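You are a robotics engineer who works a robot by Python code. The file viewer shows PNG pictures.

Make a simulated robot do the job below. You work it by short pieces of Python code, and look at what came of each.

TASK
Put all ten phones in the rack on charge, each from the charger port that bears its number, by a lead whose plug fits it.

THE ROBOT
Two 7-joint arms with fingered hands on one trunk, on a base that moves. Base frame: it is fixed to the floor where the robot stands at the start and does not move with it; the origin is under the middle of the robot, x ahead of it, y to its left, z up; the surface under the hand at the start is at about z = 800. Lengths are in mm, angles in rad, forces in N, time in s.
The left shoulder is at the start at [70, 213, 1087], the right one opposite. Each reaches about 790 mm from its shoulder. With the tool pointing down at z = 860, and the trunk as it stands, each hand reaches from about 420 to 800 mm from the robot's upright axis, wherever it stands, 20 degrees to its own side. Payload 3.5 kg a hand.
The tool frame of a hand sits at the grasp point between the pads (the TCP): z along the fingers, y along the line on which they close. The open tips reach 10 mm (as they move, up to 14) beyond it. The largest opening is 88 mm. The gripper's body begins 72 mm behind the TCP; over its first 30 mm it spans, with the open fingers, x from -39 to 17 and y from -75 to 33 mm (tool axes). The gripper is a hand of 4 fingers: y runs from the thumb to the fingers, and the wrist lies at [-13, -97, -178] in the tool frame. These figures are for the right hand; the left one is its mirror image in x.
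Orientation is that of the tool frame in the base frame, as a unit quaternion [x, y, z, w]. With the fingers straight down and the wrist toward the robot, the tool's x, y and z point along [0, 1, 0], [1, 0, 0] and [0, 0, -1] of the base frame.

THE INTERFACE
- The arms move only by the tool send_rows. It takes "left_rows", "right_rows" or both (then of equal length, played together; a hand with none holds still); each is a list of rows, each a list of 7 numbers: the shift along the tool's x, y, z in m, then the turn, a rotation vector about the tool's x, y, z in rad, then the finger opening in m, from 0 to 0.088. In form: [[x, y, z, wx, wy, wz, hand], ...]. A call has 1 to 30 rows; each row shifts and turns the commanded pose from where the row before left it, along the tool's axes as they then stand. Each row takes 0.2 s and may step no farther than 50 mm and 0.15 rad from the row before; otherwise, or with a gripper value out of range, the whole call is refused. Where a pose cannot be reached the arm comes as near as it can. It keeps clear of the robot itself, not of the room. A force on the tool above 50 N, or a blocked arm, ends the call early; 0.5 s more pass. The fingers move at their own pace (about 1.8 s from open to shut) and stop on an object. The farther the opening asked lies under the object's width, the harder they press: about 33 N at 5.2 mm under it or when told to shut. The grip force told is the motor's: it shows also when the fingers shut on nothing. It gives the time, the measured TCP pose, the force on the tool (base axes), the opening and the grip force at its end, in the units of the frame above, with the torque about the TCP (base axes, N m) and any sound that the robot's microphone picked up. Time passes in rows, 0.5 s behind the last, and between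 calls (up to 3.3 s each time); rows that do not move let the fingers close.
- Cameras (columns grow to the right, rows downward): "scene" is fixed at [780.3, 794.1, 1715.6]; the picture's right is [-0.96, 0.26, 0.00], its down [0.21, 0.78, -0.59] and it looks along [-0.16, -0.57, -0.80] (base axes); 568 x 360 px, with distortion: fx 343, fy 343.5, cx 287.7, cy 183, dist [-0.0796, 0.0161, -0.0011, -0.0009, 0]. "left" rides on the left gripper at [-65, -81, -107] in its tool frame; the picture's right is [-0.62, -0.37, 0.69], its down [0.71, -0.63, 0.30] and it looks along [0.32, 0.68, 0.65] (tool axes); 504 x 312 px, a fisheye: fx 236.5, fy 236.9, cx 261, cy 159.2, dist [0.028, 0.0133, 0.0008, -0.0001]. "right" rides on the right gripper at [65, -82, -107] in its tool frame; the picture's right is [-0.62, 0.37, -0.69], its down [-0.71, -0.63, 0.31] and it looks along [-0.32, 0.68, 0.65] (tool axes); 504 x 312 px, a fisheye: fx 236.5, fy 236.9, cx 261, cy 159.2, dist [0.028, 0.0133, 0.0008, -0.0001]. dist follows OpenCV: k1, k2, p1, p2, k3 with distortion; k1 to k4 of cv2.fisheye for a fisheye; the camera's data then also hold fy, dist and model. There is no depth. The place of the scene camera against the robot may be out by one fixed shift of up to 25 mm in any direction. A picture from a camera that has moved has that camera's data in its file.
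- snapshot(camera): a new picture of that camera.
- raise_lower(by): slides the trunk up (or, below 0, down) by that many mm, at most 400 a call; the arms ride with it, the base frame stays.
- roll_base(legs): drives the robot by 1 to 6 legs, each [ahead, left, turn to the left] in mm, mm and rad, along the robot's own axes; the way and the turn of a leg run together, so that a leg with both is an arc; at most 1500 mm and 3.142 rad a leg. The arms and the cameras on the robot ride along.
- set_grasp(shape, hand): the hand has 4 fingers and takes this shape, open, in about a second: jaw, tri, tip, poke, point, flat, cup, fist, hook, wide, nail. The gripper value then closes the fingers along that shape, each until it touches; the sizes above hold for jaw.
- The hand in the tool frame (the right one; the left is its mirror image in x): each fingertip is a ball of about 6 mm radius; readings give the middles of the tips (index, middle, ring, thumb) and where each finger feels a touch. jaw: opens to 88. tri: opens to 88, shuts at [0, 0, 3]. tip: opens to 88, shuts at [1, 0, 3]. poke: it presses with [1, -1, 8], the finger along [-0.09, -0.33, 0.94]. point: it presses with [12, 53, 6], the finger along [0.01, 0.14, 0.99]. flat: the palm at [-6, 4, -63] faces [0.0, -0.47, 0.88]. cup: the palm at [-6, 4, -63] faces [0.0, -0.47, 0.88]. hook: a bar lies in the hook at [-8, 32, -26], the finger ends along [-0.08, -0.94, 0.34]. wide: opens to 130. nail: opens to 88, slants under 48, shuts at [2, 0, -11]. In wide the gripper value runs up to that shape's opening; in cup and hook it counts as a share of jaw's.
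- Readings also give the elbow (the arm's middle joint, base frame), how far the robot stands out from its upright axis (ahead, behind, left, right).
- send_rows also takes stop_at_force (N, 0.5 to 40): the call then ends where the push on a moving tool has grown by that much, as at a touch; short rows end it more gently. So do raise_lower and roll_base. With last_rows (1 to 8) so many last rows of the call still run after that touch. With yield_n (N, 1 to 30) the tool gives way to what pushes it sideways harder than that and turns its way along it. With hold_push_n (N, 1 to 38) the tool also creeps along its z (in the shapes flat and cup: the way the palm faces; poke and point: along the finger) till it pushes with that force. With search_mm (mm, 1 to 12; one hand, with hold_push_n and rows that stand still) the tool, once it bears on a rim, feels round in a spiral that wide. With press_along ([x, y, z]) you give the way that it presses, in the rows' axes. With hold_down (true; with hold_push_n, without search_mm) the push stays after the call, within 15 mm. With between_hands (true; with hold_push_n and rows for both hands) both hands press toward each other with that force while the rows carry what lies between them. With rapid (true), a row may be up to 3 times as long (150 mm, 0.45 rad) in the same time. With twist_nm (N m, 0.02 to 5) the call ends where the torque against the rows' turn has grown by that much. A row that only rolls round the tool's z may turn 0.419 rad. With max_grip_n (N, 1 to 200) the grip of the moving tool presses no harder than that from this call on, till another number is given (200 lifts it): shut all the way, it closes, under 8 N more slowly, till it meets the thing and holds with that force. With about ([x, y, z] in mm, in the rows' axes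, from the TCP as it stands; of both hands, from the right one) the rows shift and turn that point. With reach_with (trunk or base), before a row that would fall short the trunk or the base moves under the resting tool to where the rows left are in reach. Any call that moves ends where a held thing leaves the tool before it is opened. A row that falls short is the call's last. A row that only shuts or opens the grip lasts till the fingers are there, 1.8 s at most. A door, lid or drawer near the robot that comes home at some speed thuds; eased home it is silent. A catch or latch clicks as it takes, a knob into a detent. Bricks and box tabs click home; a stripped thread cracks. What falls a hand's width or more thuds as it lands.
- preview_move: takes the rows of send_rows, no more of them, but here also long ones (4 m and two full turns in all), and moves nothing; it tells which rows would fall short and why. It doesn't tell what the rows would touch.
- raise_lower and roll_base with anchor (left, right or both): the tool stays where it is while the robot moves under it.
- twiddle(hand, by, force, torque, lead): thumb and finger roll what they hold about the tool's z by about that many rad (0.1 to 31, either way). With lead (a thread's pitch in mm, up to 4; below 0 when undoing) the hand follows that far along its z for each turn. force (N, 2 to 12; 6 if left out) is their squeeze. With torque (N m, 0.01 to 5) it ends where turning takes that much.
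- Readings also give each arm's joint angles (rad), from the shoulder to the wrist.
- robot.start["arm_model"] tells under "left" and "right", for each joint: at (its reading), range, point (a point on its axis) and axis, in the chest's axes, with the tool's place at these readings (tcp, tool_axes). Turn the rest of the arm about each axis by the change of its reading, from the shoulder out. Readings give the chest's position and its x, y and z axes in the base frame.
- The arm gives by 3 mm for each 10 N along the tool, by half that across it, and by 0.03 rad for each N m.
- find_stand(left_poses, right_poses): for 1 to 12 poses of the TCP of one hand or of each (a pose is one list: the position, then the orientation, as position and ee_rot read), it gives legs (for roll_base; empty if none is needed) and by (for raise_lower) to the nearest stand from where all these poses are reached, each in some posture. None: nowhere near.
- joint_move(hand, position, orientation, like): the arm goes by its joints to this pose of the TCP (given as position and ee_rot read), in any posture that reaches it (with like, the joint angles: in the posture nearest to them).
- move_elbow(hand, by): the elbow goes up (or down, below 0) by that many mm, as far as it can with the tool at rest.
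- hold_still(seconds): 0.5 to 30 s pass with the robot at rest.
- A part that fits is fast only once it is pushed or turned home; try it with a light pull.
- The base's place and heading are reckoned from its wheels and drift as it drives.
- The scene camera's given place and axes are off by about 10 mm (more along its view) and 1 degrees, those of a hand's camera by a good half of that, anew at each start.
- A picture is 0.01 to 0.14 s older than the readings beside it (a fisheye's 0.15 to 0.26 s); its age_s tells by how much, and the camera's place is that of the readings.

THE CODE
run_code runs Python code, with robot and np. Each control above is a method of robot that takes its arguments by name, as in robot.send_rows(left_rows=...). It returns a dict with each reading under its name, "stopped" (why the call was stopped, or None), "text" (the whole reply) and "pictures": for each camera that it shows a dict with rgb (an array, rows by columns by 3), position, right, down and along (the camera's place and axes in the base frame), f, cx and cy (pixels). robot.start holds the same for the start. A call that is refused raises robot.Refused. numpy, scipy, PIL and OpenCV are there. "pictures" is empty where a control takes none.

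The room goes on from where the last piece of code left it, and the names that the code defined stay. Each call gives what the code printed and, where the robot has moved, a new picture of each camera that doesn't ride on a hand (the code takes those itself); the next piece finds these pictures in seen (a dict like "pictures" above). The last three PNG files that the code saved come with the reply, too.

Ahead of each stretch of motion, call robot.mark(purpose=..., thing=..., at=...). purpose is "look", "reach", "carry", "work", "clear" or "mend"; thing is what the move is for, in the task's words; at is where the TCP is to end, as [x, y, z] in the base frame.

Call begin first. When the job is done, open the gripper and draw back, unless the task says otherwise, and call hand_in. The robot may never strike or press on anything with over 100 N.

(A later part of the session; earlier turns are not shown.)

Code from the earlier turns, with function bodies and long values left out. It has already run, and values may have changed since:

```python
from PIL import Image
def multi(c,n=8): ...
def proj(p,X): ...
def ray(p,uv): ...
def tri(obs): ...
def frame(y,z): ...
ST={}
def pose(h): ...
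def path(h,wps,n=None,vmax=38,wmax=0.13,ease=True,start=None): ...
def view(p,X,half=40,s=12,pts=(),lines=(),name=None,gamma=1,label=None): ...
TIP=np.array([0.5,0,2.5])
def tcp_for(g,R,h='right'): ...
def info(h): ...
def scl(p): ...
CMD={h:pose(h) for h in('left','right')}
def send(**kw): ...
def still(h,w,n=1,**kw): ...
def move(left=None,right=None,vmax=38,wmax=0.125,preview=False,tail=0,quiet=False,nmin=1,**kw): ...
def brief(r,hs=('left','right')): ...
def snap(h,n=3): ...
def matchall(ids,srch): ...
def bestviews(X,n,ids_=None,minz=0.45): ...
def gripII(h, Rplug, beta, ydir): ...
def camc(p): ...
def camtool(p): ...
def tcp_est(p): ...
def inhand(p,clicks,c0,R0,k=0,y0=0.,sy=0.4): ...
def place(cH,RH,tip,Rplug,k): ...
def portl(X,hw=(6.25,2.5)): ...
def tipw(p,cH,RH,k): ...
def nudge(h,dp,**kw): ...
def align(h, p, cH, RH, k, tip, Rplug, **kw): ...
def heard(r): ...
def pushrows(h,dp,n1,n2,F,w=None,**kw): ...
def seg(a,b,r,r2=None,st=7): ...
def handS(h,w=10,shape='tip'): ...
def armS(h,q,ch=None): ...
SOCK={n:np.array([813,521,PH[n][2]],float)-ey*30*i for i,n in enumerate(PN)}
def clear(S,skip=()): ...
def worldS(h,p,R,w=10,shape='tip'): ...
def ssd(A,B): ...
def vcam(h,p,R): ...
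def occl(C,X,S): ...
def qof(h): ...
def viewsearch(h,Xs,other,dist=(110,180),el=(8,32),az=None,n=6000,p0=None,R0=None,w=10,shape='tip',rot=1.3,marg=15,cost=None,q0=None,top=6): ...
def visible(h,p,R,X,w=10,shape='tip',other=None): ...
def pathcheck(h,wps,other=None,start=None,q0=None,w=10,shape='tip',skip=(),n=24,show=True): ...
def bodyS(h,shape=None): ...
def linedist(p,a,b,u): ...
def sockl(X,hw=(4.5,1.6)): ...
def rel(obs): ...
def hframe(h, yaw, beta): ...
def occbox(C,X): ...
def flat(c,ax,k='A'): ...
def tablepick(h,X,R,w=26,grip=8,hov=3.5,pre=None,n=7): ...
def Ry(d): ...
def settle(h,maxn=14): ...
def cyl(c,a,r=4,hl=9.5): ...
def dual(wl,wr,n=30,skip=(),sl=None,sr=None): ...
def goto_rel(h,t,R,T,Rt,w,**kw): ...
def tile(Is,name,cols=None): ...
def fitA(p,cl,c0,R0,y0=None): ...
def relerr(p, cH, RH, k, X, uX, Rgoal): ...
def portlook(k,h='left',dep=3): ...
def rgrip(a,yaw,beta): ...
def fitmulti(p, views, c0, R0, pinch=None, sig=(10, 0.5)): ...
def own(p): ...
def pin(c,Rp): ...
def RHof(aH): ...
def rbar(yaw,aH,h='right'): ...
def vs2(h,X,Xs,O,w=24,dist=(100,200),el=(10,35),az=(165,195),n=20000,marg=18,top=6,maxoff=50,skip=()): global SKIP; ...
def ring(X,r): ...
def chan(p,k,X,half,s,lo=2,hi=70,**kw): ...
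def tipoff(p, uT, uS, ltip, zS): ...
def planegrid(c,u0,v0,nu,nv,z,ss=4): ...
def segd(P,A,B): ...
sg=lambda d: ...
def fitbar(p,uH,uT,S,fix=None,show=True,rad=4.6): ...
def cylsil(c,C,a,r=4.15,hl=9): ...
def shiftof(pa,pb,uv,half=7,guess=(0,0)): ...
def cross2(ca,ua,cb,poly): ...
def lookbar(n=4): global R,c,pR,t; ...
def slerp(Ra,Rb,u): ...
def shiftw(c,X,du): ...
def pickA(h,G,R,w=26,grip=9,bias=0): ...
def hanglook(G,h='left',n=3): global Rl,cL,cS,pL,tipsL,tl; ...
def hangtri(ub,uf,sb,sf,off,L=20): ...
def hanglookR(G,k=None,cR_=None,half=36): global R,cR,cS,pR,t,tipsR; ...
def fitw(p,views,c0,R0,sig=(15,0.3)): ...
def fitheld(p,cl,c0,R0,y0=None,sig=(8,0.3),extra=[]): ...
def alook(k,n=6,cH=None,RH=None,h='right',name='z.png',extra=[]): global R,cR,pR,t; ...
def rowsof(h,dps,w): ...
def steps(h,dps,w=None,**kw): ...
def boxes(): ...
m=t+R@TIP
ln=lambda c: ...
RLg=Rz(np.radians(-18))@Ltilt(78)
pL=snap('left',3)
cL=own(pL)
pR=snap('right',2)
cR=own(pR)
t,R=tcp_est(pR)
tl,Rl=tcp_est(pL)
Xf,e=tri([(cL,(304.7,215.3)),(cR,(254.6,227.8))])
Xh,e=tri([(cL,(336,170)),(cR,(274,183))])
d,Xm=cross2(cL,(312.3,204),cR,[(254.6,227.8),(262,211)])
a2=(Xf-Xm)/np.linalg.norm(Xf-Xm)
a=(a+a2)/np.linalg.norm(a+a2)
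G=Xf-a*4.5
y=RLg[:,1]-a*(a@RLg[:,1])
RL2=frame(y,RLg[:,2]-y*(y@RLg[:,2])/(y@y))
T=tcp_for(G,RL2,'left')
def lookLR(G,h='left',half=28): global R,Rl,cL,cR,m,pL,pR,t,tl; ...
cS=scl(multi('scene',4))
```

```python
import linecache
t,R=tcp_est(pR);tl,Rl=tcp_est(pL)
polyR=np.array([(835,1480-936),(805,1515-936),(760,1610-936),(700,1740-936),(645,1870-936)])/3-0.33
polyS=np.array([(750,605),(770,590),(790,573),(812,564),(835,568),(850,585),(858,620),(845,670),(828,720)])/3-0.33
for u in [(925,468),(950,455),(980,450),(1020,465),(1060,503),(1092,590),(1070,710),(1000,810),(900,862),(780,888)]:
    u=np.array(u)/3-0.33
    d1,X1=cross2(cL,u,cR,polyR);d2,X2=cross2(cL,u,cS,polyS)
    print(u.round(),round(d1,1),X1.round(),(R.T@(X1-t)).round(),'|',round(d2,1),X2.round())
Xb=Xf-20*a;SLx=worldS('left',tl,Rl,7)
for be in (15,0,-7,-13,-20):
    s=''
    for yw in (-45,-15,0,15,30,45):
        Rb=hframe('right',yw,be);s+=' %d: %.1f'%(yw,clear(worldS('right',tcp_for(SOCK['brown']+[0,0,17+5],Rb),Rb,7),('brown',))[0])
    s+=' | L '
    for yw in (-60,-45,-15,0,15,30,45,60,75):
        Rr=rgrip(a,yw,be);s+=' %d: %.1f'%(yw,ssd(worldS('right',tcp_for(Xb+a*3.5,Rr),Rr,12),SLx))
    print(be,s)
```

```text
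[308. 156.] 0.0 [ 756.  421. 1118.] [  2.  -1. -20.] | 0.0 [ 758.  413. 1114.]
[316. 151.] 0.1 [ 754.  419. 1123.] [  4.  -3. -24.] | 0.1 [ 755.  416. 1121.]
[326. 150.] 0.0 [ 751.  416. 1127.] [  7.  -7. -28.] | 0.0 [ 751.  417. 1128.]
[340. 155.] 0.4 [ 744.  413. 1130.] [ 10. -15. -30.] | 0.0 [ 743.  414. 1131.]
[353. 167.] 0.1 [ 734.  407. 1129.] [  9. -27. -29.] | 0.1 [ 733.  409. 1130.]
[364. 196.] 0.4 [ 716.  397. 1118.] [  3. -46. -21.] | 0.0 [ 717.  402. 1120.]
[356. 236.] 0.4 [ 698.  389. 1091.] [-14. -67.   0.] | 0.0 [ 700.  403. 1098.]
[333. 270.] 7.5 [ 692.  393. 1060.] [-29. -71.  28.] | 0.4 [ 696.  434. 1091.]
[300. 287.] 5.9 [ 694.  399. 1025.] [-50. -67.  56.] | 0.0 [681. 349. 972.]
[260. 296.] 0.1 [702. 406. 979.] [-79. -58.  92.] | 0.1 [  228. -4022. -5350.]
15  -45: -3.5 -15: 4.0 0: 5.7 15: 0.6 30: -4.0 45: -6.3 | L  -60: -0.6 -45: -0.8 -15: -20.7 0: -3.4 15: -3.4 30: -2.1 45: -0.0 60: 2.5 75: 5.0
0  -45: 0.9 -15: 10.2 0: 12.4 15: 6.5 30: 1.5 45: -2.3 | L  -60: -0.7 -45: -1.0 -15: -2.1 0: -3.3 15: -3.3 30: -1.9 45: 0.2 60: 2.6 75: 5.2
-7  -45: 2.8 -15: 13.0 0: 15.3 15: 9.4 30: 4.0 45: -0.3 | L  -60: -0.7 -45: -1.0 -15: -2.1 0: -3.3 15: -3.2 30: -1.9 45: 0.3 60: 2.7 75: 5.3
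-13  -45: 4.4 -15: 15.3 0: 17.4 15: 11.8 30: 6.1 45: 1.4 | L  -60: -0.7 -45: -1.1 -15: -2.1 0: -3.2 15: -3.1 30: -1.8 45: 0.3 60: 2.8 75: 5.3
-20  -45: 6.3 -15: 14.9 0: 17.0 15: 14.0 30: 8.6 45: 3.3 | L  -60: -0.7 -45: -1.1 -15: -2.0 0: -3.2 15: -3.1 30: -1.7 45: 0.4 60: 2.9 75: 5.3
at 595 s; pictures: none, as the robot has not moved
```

```python
cp=[Xb,Xb-a*10,(756,421,1118),(754,419,1123),(751,416,1127),(744,413,1130),(734,408,1129),(716,398,1118),(698,390,1091),(692,393,1060),(694,399,1025),(702,406,979)]
CORD=np.vstack([seg(p_,q_,1.8,st=3) for p_,q_ in zip(cp[1:-1],cp[2:])])
print('now',ssd(worldS('right',t,R,-4),CORD))
for yw in (45,55,65,75):
  for be in (-10,-15):
    Rr=rgrip(a,yw,be);T=tcp_for(Xb+a*3.5,Rr)
    mid=(t+(T-t)*[.6,.6,.2],slerp(R,Rr,.25),16)
    wr=[mid,(T,Rr,15)]
    f,L_=path('right',wr,start=(t,R));
    print(yw,be,[(round(ssd(worldS('right',*f(u)),CORD)),round(ssd(worldS('right',*f(u)),SLx))) for u in np.linspace(0.2,1,6)])
    Tq=pathcheck('right',wr,bodyS('left'))
```

```text
now -1.9243569905439888
45 -10 [(1, 7), (2, 7), (2, 5), (2, 4), (1, 2), (0, 0)]
right rows 4 hand (np.float64(115.5), 'green', np.float64(1.0)) arm (np.float64(186.6), 'teal') other 5 ikerr 0.0 margin 0.36 [ 2.01 -0.05  0.95  0.62  0.68 -0.93 -0.99]
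45 -15 [(2, 7), (3, 7), (3, 5), (3, 4), (4, 2), (3, 0)]
right rows 3 hand (np.float64(115.5), 'green', np.float64(1.0)) arm (np.float64(186.6), 'teal') other 5 ikerr 0.0 margin 0.35 [ 1.97 -0.05  0.94  0.54  0.63 -1.02 -0.94]
55 -10 [(2, 7), (4, 7), (4, 6), (5, 5), (5, 4), (5, 2)]
right rows 5 hand (np.float64(115.6), 'green', np.float64(1.0)) arm (np.float64(186.6), 'teal') other 7 ikerr 0.0 margin 0.30 [ 1.95 -0.11  0.82  0.44  0.48 -1.17 -1.  ]
55 -15 [(3, 7), (5, 7), (6, 6), (7, 5), (7, 4), (7, 2)]
right rows 4 hand (np.float64(115.7), 'green', np.float64(1.0)) arm (np.float64(186.6), 'teal') other 7 ikerr 0.1 margin 0.25 [ 1.87 -0.14  0.76  0.28  0.31 -1.32 -0.83]
65 -10 [(3, 7), (6, 7), (7, 7), (8, 7), (9, 5), (9, 4)]
right rows 6 hand (np.float64(115.9), 'green', np.float64(1.0)) arm (np.float64(186.6), 'teal') other 7 ikerr 4.3 margin 0.15 [ 1.82 -0.15  0.68  0.19 -0.   -1.41 -0.74]
65 -15 [(4, 7), (7, 7), (8, 7), (10, 6), (10, 5), (11, 4)]
right rows 5 hand (np.float64(117.2), 'green', np.float64(0.88)) arm (np.float64(185.2), 'wall') other 7 ikerr 9.4 margin 0.07 [ 1.88 -0.04  0.77  0.44  0.   -1.3  -0.65]
75 -10 [(4, 7), (7, 7), (9, 7), (10, 8), (10, 7), (10, 6)]
right rows 7 hand (np.float64(119.3), 'green', np.float64(0.71)) arm (np.float64(184.5), 'wall') other 7 ikerr 8.8 margin 0.07 [ 1.76 -0.14  0.8   0.11  0.   -1.47 -0.7 ]
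75 -15 [(5, 7), (8, 7), (9, 8), (10, 8), (10, 7), (11, 6)]
right rows 6 hand (np.float64(120.1), 'green', np.float64(0.62)) arm (np.float64(182.0), 'wall') other 7 ikerr 10.4 margin 0.04 [ 1.73 -0.14  0.84  0.08 -0.   -1.48 -0.62]
at 595 s; pictures: none, as the robot has not moved
```

```python
def cen(h):
    tc=ST.get(h+'_touch');tp=np.array(ST[h+'_fingertips'])
    if not tc or tc[0] is None or tc[3] is None or len(tc[0])==0 or len(tc[3])==0: print('no two touches',tc);return None
    a0,a3=np.array(tc[0],float),np.array(tc[3],float);u=tp[0]-tp[3];u/=np.linalg.norm(u)
    o=((a0-tp[0])+(a3-tp[3]))/2*10/6;o-=u*(o@u);print('  offset in pinch',o.round(2),'w',ST[h+'_width']);return o
Rr=rgrip(a,55,-11);T=tcp_for(Xb+a*3.5,Rr)
d=CMD['right'][0]-t;D=CMD['right'][1]@R.T
robot.mark(purpose='mend',thing='barrel plug of the red lead for phone 5',at=list(map(float,T)))
r=still('left',0,1,max_grip_n=6);brief(r,['left']);info('left');o=cen('left')
if o is not None and np.linalg.norm(o)<0.9:
    wr=[(t+d+(T-t)*[.6,.6,.2],D@slerp(R,Rr,.25),16),(T+d,D@Rr,15)]
    r=move(right=wr,nmin=7,tail=1);info('left');cen('left')
lookLR(Xb+a*5,'right',26)
```

```text
t 596.3 stopped=None
 left p=[751.1, 425.7, 1079.5] F=[0.37, -0.05, -0.02] w=5.3 g=5.7 q=[ 1.71  0.5   1.01  1.07 -0.36 -0.73  0.21]
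   touch [[-1.2, 5.0, 4.0], None, None, [0.2, -4.2, 2.7]]
  tips [[-0.4, 8.1, 3.0], [-0.4, -7.6, 2.4]] mid [ 750.4  423.1 1079.3] touch [[-1.2, 5.0, 4.0], None, None, [0.2, -4.2, 2.7]]
  offset in pinch [-0.17 -0.04  1.07] w 5.3
mid [ 749.6  433.2 1100.3] [285.7 186. ] [247.8 196.7]
at 596 s; pictures: scene, z.png
```

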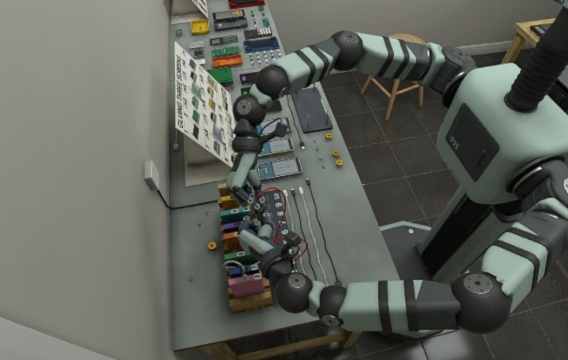

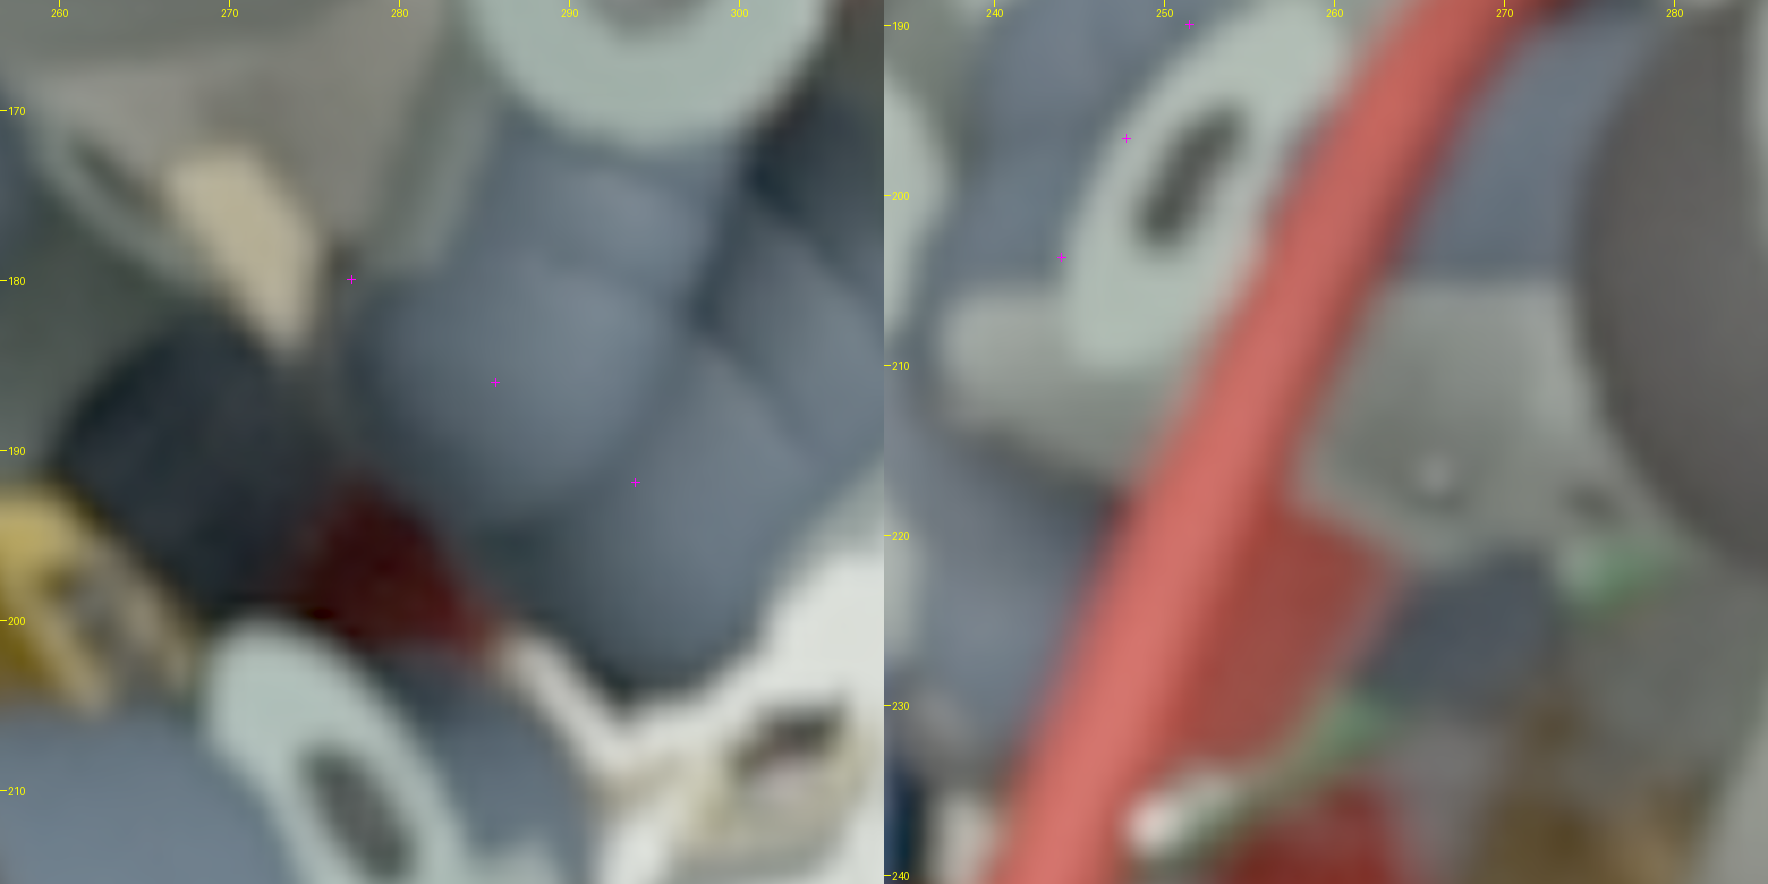

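```python
r=robot.snapshot(camera='left');print([k for k in r.keys()]);print(r['text'][:600])
r=still('left',0,1,max_grip_n=5);brief(r,['left']);info('left');o=cen('left')
lookLR(Xf-a*4.5,'left',22)
```

```text
['stopped', 'text', 'taken', 'pictures']
taken
t 597.0 stopped=None
 left p=[751.1, 425.8, 1079.6] F=[0.41, -0.14, 0.08] w=4.1 g=5.4 q=[ 1.71  0.5   1.01  1.07 -0.36 -0.73  0.21]
   touch [[-0.1, 4.6, 3.2], None, None, [-0.2, -4.1, 4.2]]
  tips [[-0.4, 8.1, 3.0], [0.5, -7.8, 3.2]] mid [ 750.1  422.9 1078.9] touch [[-0.1, 4.6, 3.2], None, None, [-0.2, -4.1, 4.2]]
  offset in pinch [-0.32 -0.01  1.  ] w 4.1
mid [ 750.2  423.6 1078.9] [275.2 202.6] [254.1 224. ]
at 597 s; pictures: scene, z.png
```

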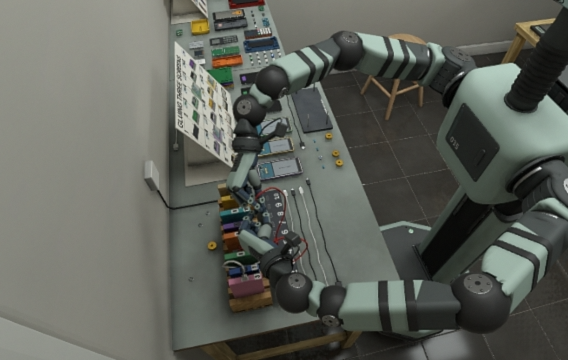

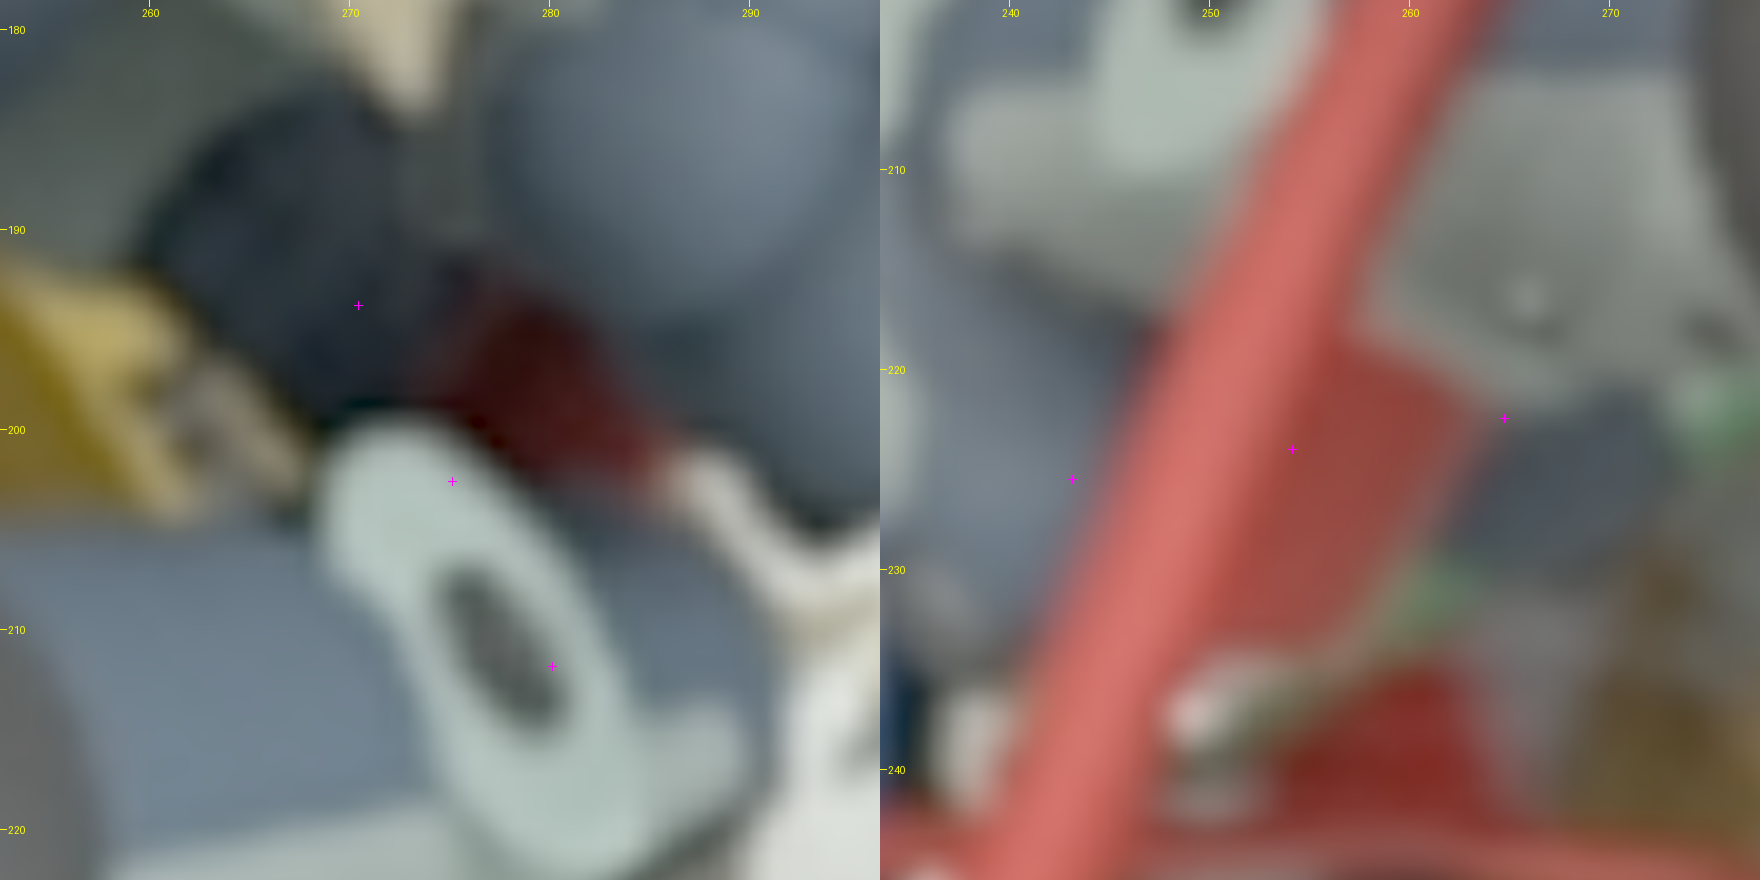

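```python
R0=CMD['left'][1]
r=send(left_rows=rowsof('left',[[0,0,0],R0@np.array([0,0.5,1.8]),[0,0,0]],11))
r=still('left',0,1,max_grip_n=6);brief(r,['left']);info('left');o=cen('left')
lookLR(Xf-a*4.5,'left',22)
```

```text
t 600.5 stopped=None
 left p=[752.0, 424.6, 1077.8] F=[-0.06, -0.21, -0.18] w=1.4 g=6.0 q=[ 1.71  0.5   1.01  1.07 -0.36 -0.72  0.21]
   touch [[-2.7, 3.1, -1.7], None, None, [0.3, -2.4, -3.0]]
  tips [[-1.3, 5.9, 2.7], [-0.2, -6.7, 1.3]] mid [ 750.9  422.7 1078.2] touch [[-2.7, 3.1, -1.7], None, None, [0.3, -2.4, -3.0]]
  offset in pinch [-0.71  0.75 -7.31] w 1.4
mid [ 750.6  422.4 1077.5] [275.2 202.6] [255.7 226.3]
at 601 s; pictures: scene, z.png
```

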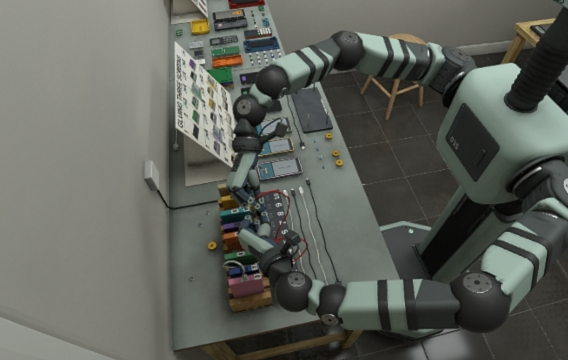

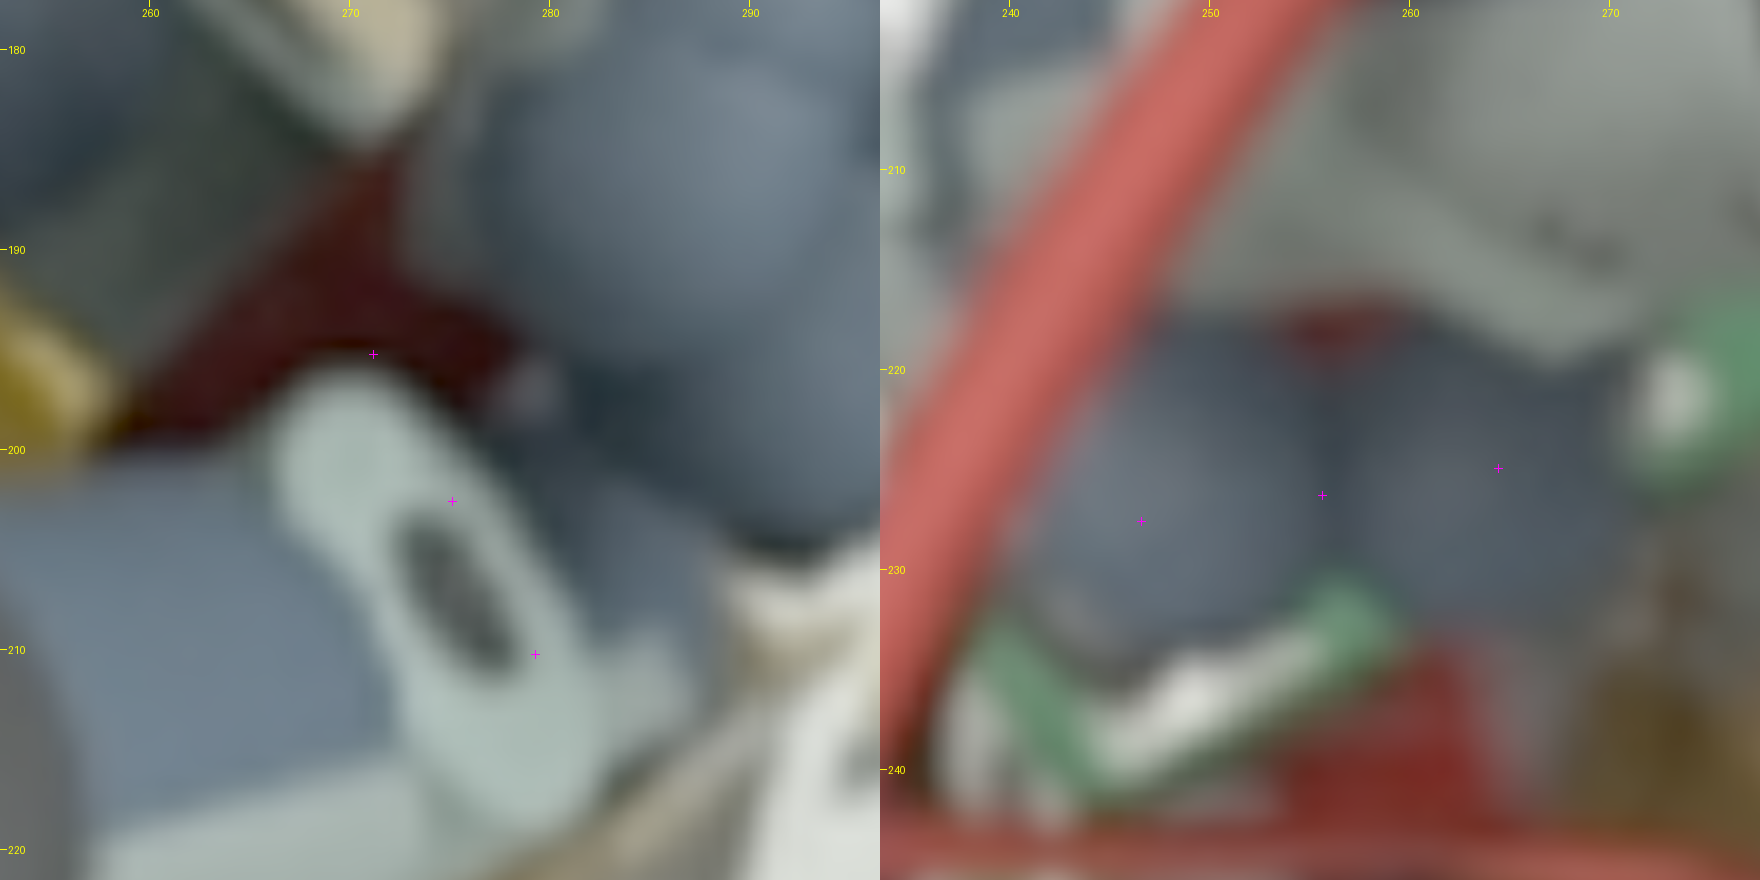

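```python
r=still('left',16,5)
settle('left')
lookLR(Xf-a*4.5,'left',24);info('left')
```

```text
settled after 1 11
mid [ 750.6  422.5 1077.8] [275.2 202.6] [255.3 225.6]
  tips [[0.7, 14.1, 3.8], [0.3, -13.8, 1.6]] mid [ 751.1  422.2 1077. ] touch None
at 603 s; pictures: scene, z.png
```

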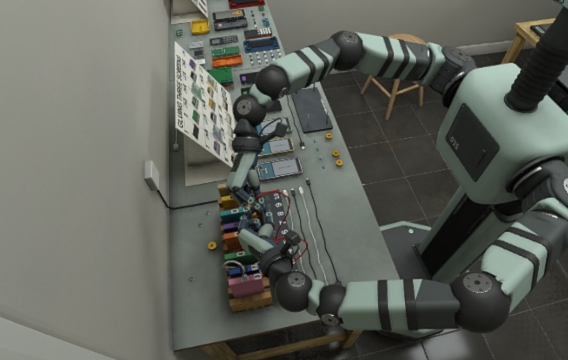

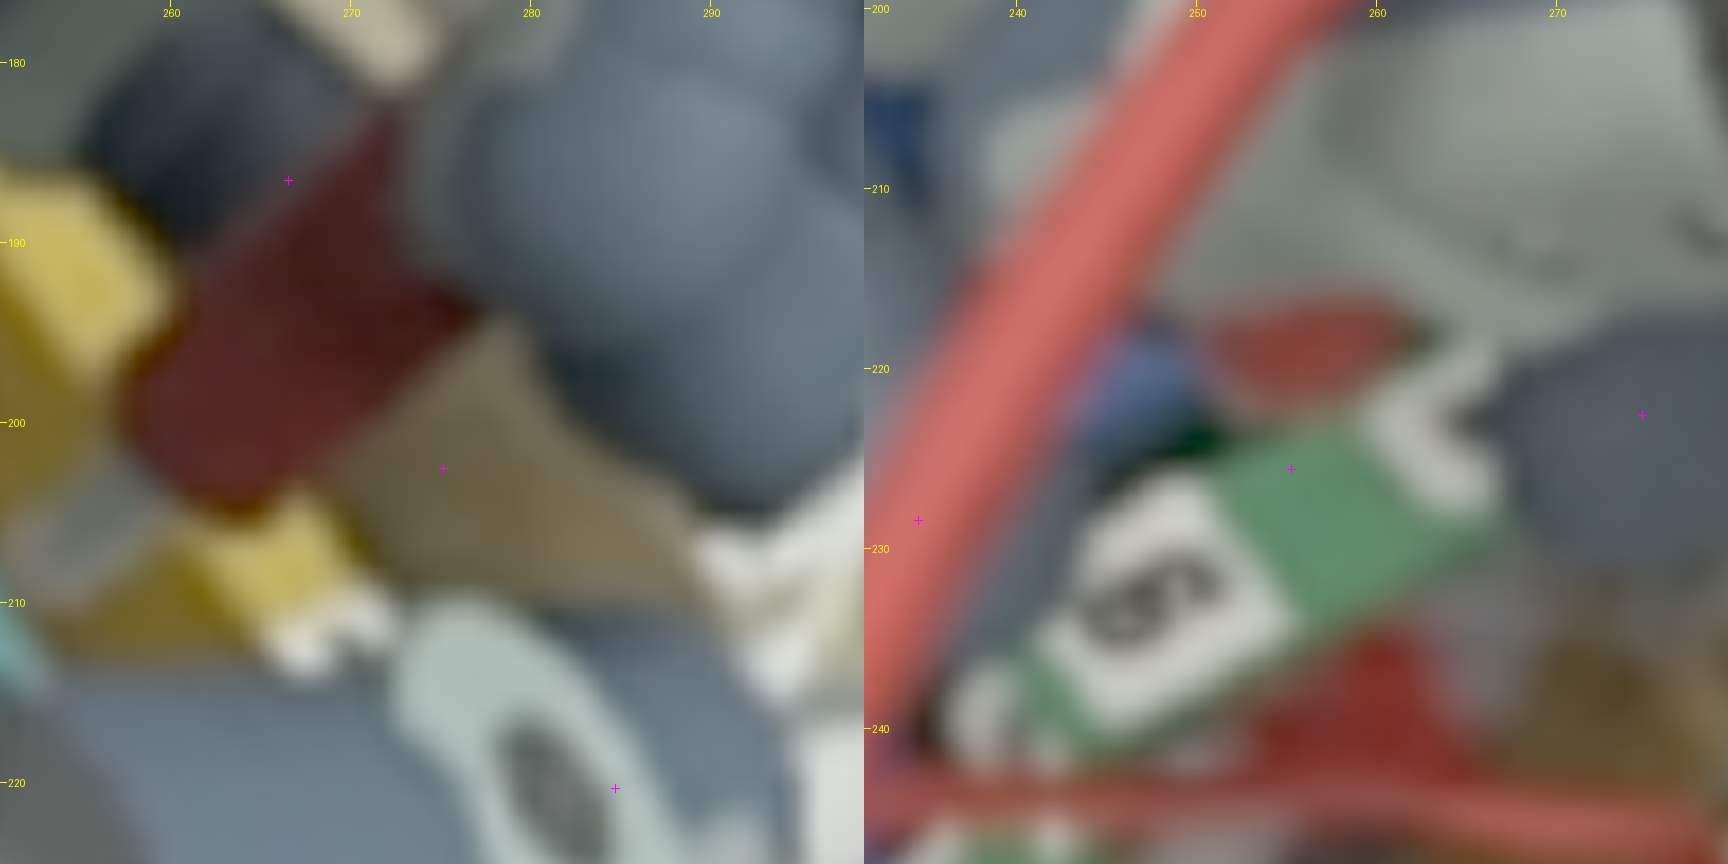

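```python
pL=snap('left',6);cL=own(pL);pR=snap('right',6);cR=own(pR);t,R=tcp_est(pR);tl,Rl=tcp_est(pL)
Xf2,e=tri([(cL,(262.3,200.3)),(cR,(256.3,216.5))]);print(Xf2,e,Rl.T@(Xf2-tl),R.T@(Xf2-t))
r_=ray(cL,(274.5,188.5))
for dist in np.linalg.norm(Xf2-cL['position'])+np.array([-8,-4,0,4,8]):
    X=cL['position']+r_*dist;a2=(Xf2-X)/np.linalg.norm(Xf2-X);Xb2=Xf2-20*a2;print(round(dist),a2,Xb2.round(1),(R.T@(Xb2-t)).round(1),(R.T@(Xb2-10*a2-t)).round(1))
print(ST['right_fingertips'],ST.get('right_touch'))
tile([view(cL,(290,180),50,9,gamma=0.55),view(cR,(262,200),50,9,gamma=0.55)],'z.png',2)
```

```text
[ 756.46   428.969 1075.657] [array([-0.1, -0.4]), array([-0.3,  0.3])] [ 2.887  3.442 -5.088] [-21.23    3.218  16.125]
148 [ 0.077  0.039 -0.996] [ 754.9  428.2 1095.6] [-7.8  1.9  1.3] [-1.1  1.3 -6.1]
152 [-0.002  0.311 -0.95 ] [ 756.5  422.7 1094.7] [-12.5   0.5  -1.7] [ -8.2  -0.9 -10.6]
156 [-0.098  0.608 -0.788] [ 758.4  416.8 1091.4] [-19.2  -0.9  -3.3] [-18.2  -3.  -13.1]
160 [-0.18   0.825 -0.535] [ 760.1  412.5 1086.4] [-26.   -1.8  -2.6] [-28.4  -4.4 -12. ]
164 [-0.23   0.929 -0.289] [ 761.1  410.4 1081.4] [-31.   -2.1  -0.5] [-35.8  -4.8  -8.8]
[[2.9, 0.6, 3.0], [-6.9, -1.2, -44.9], [-21.0, -4.6, -51.5], [-1.8, -5.4, 4.4]] None
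at 603 s; pictures: z.png
```

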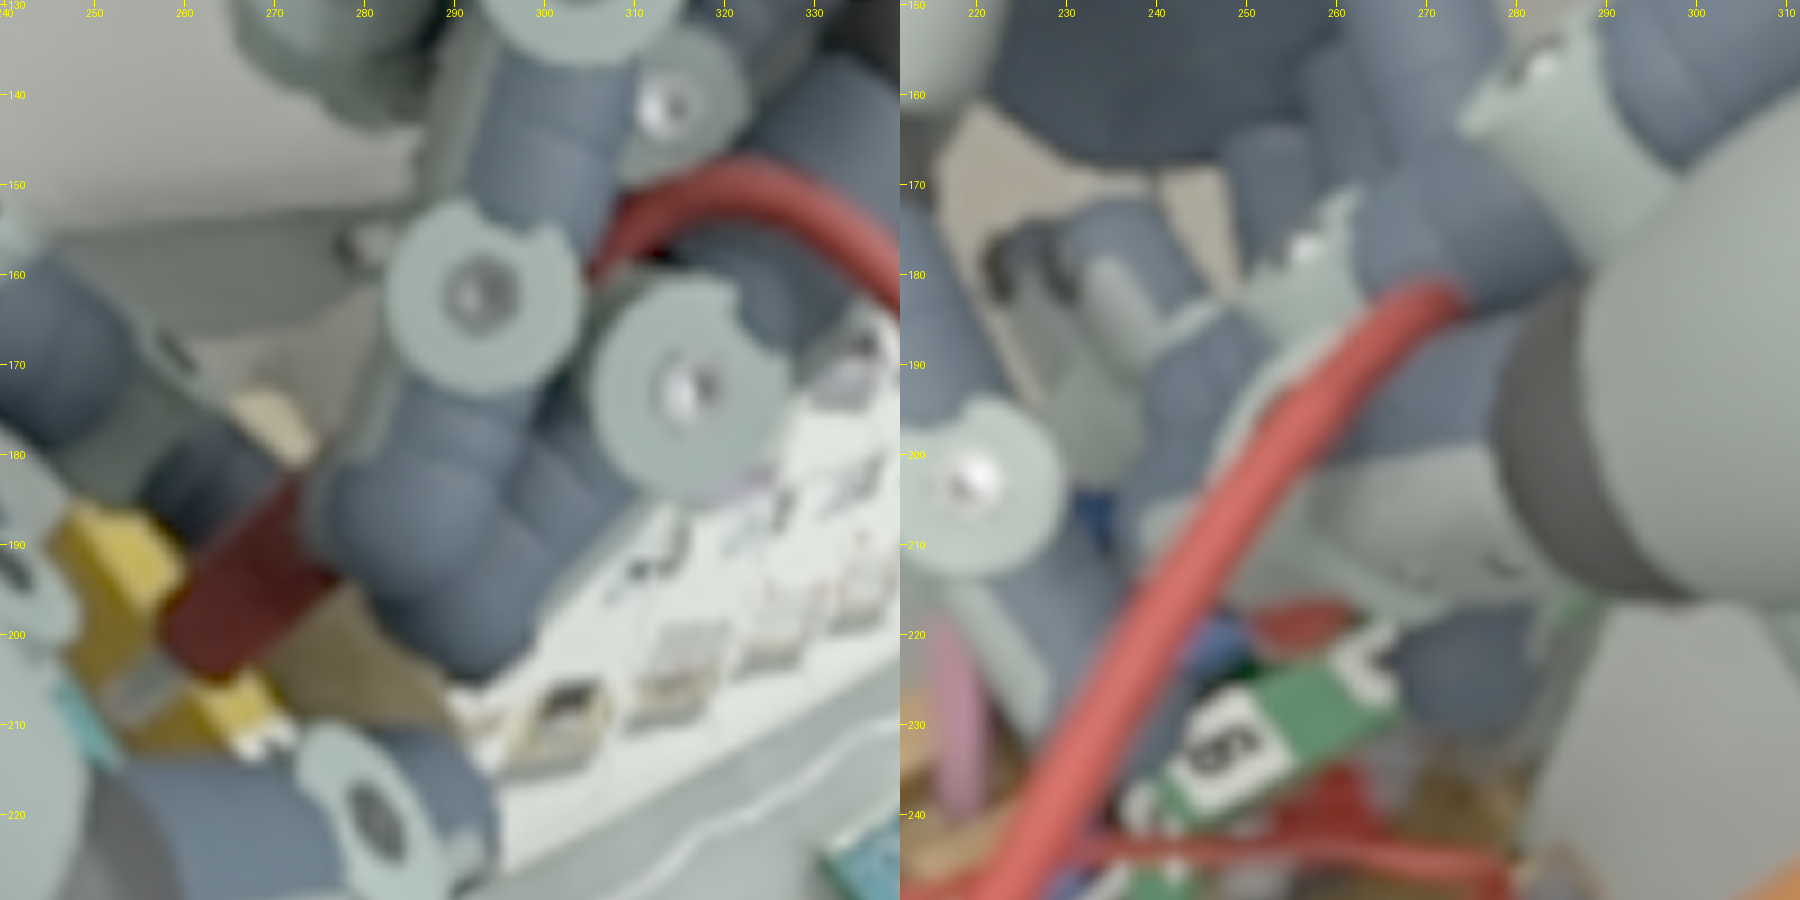

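```python
a=np.array([0,0.3,-0.954]);Xf=Xf2;G=Xf-a*4.5
T=tcp_for(G-Rl[:,2]*0.4,Rl,'left')
r=goto_rel('left',tl,Rl,T,Rl,14,nmin=4,tail=2,quiet=True)
lookLR(G,'left',20)
```

```text
mid [ 756.7  427.7 1081.7] [275.2 202.6] [258.3 213.5]
at 604 s; pictures: scene, z.png
```

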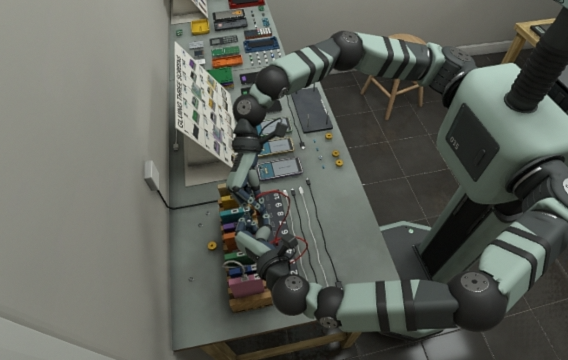

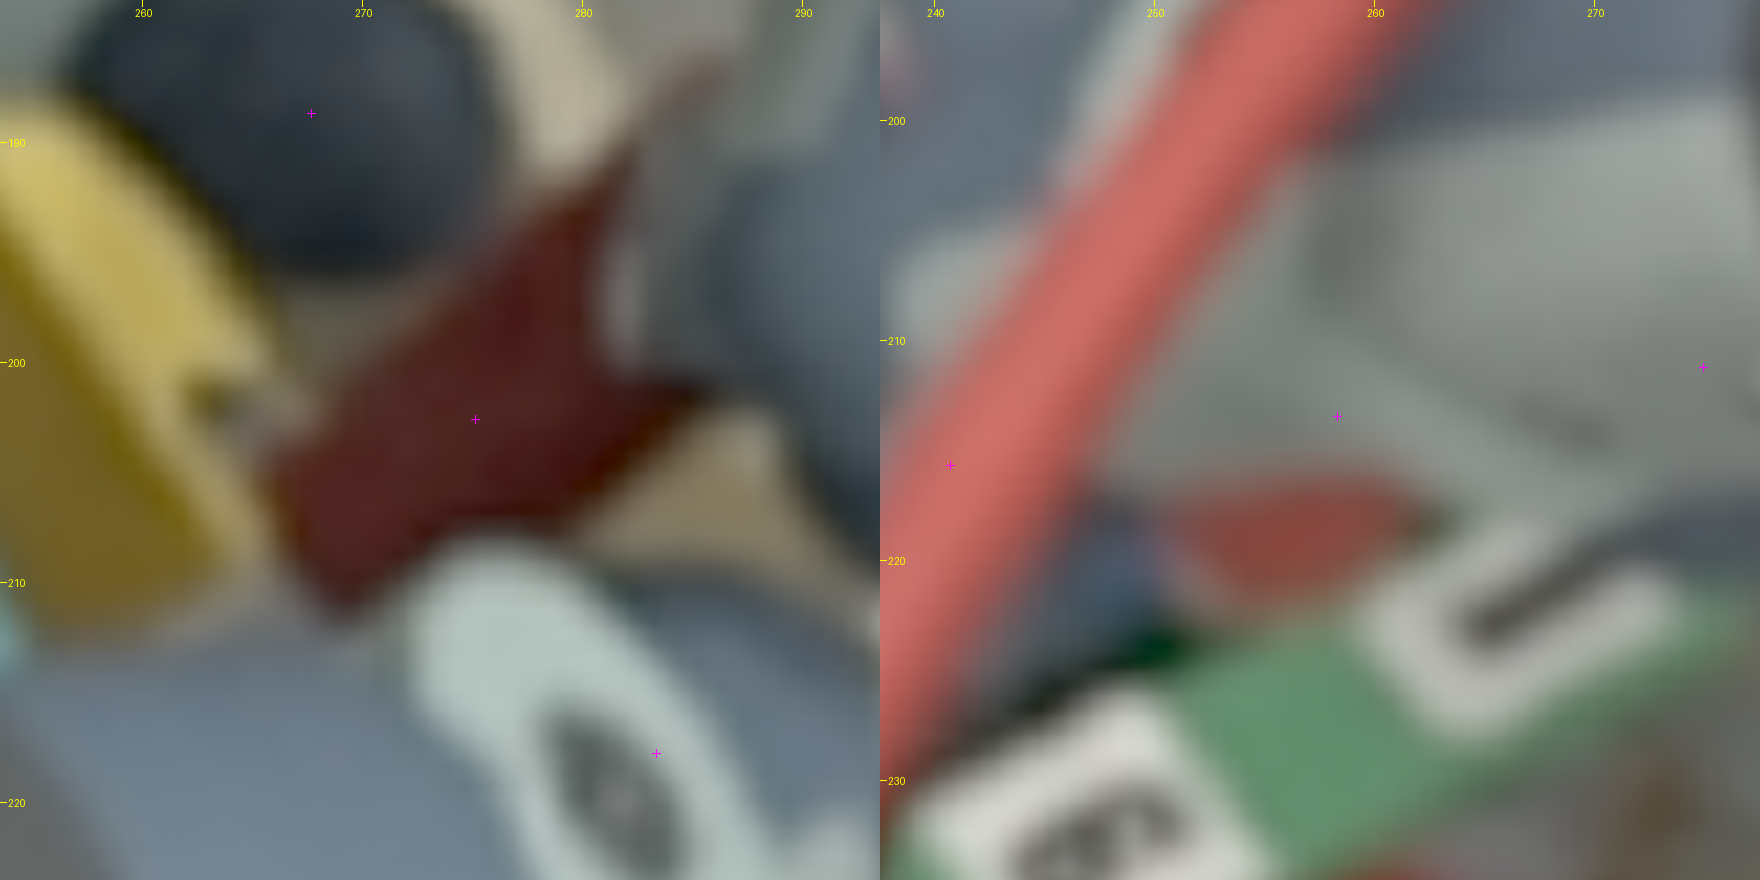

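```python
r=still('left',0,1,max_grip_n=5);brief(r,['left']);info('left');o=cen('left')
lookLR(G,'left',20)
```

```text
t 605.6 stopped=None
 left p=[758.3, 430.1, 1080.7] F=[0.11, -0.05, 0.16] w=3.4 g=4.7 q=[ 1.7   0.49  1.02  1.02 -0.36 -0.76  0.22]
   touch [[-0.7, 3.7, 2.7], None, None, [-0.1, -5.1, 2.3]]
  tips [[-0.9, 7.1, 3.1], [-0.1, -10.0, 2.4]] mid [ 756.   428.  1080.8] touch [[-0.7, 3.7, 2.7], None, None, [-0.1, -5.1, 2.3]]
  offset in pinch [ 0.22  0.03 -0.47] w 3.4
mid [ 756.7  427.6 1081.5] [275.2 202.6] [258.3 213.6]
at 606 s; pictures: scene, z.png
```

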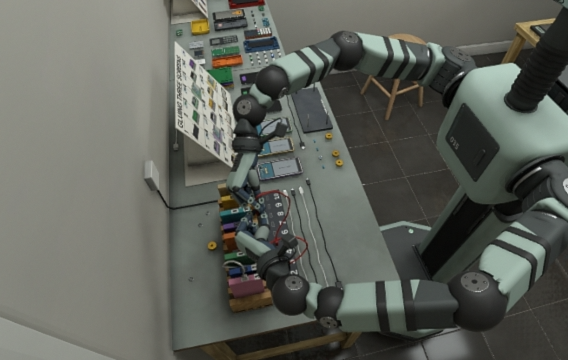

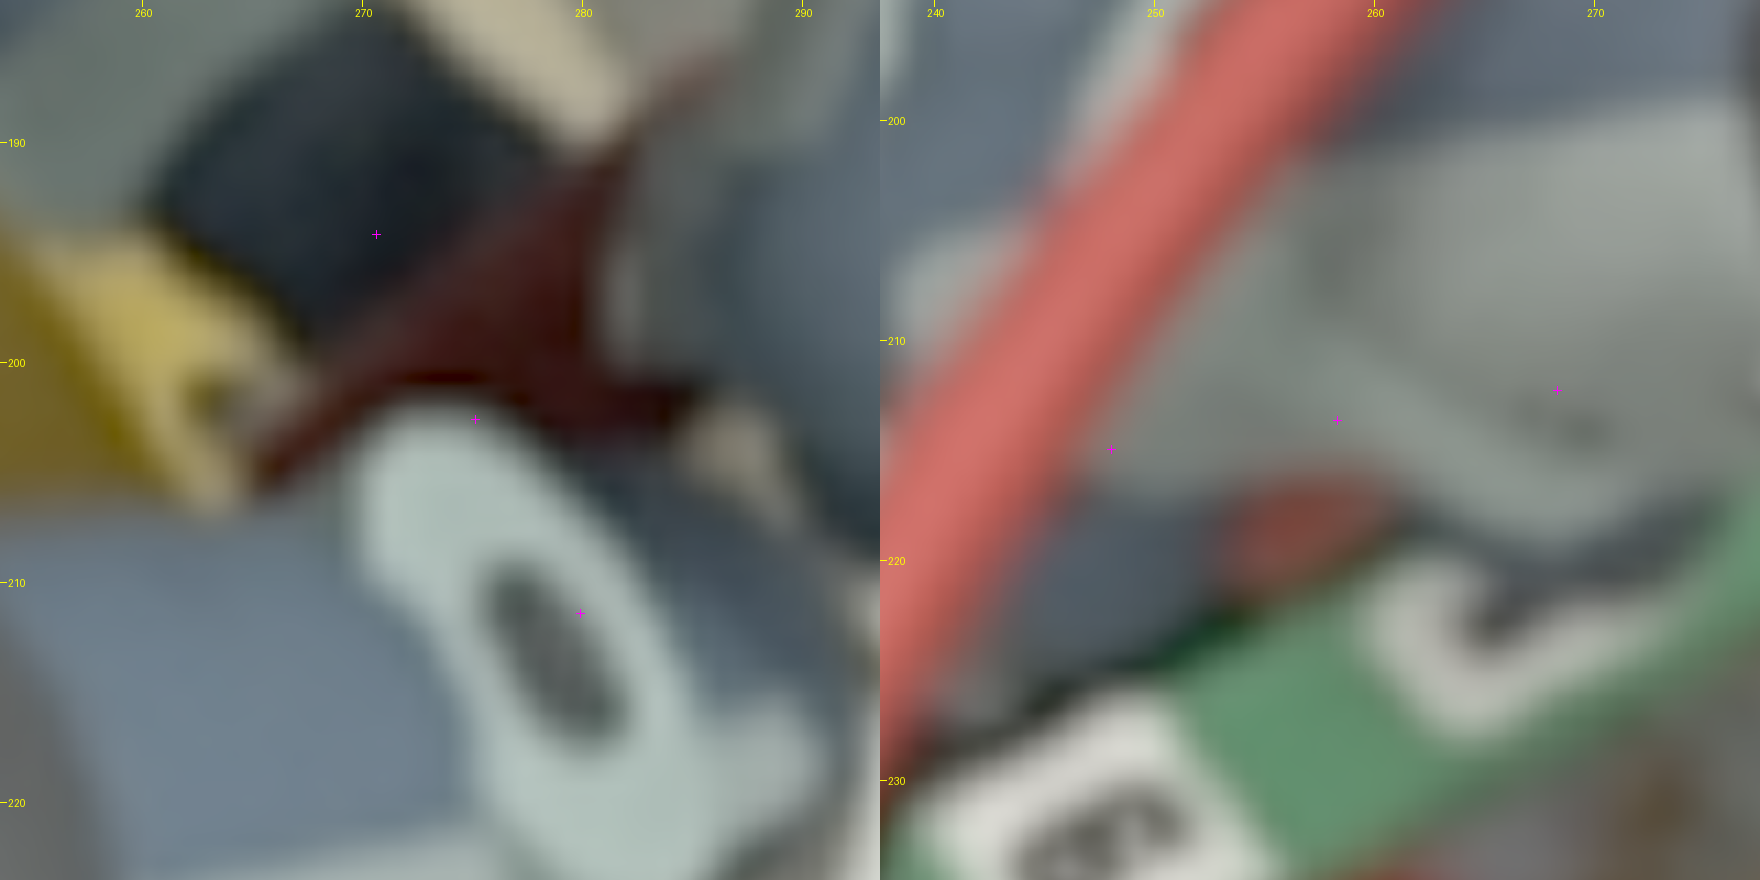

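```python
Xb=Xf-20*a;SLx=worldS('left',tl,Rl,5)
cp=[Xb,Xb-a*10]
for u in [(308,156),(316,151.5),(324,150.3),(335,156)]:
    pass
cp=[Xb,Xb-a*10,(756,420,1117),(753,420,1123),(749,418,1127),(742,416,1129),(732,412,1128),(714,403,1117),(697,395,1091),(692,395,1060)]
CORD=np.vstack([seg(p_,q_,1.8,st=3) for p_,q_ in zip(cp[1:-1],cp[2:])])
for yw in (40,50,60,70):
  for be in (-5,-11):
    Rr=rgrip(a,yw,be);T=tcp_for(Xb+a*3.5,Rr)
    mid=(t+(T-t)*[.6,.6,.2],slerp(R,Rr,.25),16)
    wr=[mid,(T,Rr,15)]
    f,L_=path('right',wr,start=(t,R));
    print(yw,be,[(round(ssd(worldS('right',*f(u)),CORD)),round(ssd(worldS('right',*f(u)),SLx))) for u in np.linspace(0.2,1,6)])
    Tq=pathcheck('right',wr,bodyS('left'))
```

```text
40 -5 [(5, 6), (6, 6), (6, 4), (7, 3), (6, 1), (5, 0)]
right rows 3 hand (np.float64(118.9), 'green', np.float64(1.0)) arm (np.float64(186.6), 'teal') other -0 ikerr 0.0 margin 0.65 [ 1.94  0.3   1.3   1.12  0.63 -0.39 -0.96]
40 -11 [(6, 6), (7, 6), (8, 4), (9, 3), (9, 1), (9, 0)]
right rows 3 hand (np.float64(118.9), 'green', np.float64(1.0)) arm (np.float64(186.6), 'teal') other -0 ikerr 0.0 margin 0.65 [ 1.89  0.31  1.33  1.07  0.6  -0.48 -0.96]
50 -5 [(6, 6), (8, 6), (9, 5), (9, 4), (10, 3), (10, 2)]
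right rows 4 hand (np.float64(119.2), 'green', np.float64(1.0)) arm (np.float64(186.6), 'teal') other 1 ikerr 0.0 margin 0.65 [ 1.93  0.28  1.26  1.04  0.55 -0.55 -1.11]
50 -11 [(7, 6), (9, 6), (9, 5), (9, 4), (10, 3), (11, 2)]
right rows 3 hand (np.float64(119.2), 'green', np.float64(1.0)) arm (np.float64(186.6), 'teal') other 1 ikerr 0.0 margin 0.65 [ 1.89  0.27  1.28  0.94  0.53 -0.66 -1.09]
60 -5 [(7, 6), (8, 6), (9, 5), (9, 5), (10, 4), (9, 4)]
right rows 5 hand (np.float64(119.5), 'green', np.float64(1.0)) arm (np.float64(186.6), 'teal') other 3 ikerr 0.0 margin 0.63 [ 1.92  0.24  1.21  0.92  0.48 -0.73 -1.23]
60 -11 [(7, 6), (8, 6), (9, 6), (9, 5), (10, 4), (11, 4)]
right rows 5 hand (np.float64(119.6), 'green', np.float64(1.0)) arm (np.float64(186.6), 'teal') other 3 ikerr 0.0 margin 0.59 [ 1.88  0.19  1.2   0.78  0.45 -0.88 -1.2 ]
70 -5 [(7, 6), (8, 6), (8, 6), (9, 6), (10, 6), (9, 5)]
right rows 6 hand (np.float64(119.8), 'green', np.float64(1.0)) arm (np.float64(186.6), 'teal') other 4 ikerr 0.0 margin 0.57 [ 1.9   0.17  1.14  0.77  0.38 -0.93 -1.33]
70 -11 [(7, 6), (8, 6), (8, 6), (9, 6), (10, 6), (11, 5)]
right rows 6 hand (np.float64(119.8), 'green', np.float64(1.0)) arm (np.float64(186.6), 'teal') other 4 ikerr 0.0 margin 0.49 [ 1.84  0.09  1.1   0.56  0.33 -1.13 -1.25]
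at 606 s; pictures: none, as the robot has not moved
```

```python
Rr=rgrip(a,62,-6);g=Xb+a*3.7;T=tcp_for(g,Rr)
d=CMD['right'][0]-t;D=CMD['right'][1]@R.T
robot.mark(purpose='mend',thing='barrel plug of the red lead for phone 5',at=list(map(float,T)))
wr=[(t+d+(T-t)*[.6,.6,.2],D@slerp(R,Rr,.25),16),(T+d,D@Rr,15)]
r=move(right=wr,nmin=7,tail=1);info('left');cen('left')
lookLR(g,'right',22)
```

```text
t 607.5 stopped=None
 right p=[757.5, 422.7, 1092.5] F=[0.3, -0.2, -0.5] w=16.5 g=0.0 q=[ 1.92  0.23  1.18  0.9   0.43 -0.79 -1.23]
  err right [-1.6  2.4  0.3] [-0.2 -0.1  0.5]
  tips [[-1.4, 7.2, 4.6], [-0.5, -8.4, 3.2]] mid [ 756.2  426.6 1081.1] touch [[-1.3, 3.4, 3.6], None, None, [-0.4, -5.1, 2.1]]
  offset in pinch [ 0.13  0.16 -1.7 ] w 2.7
mid [ 757.1  423.6 1090.7] [286.  192.4] [247.8 196.7]
at 608 s; pictures: scene, z.png
```

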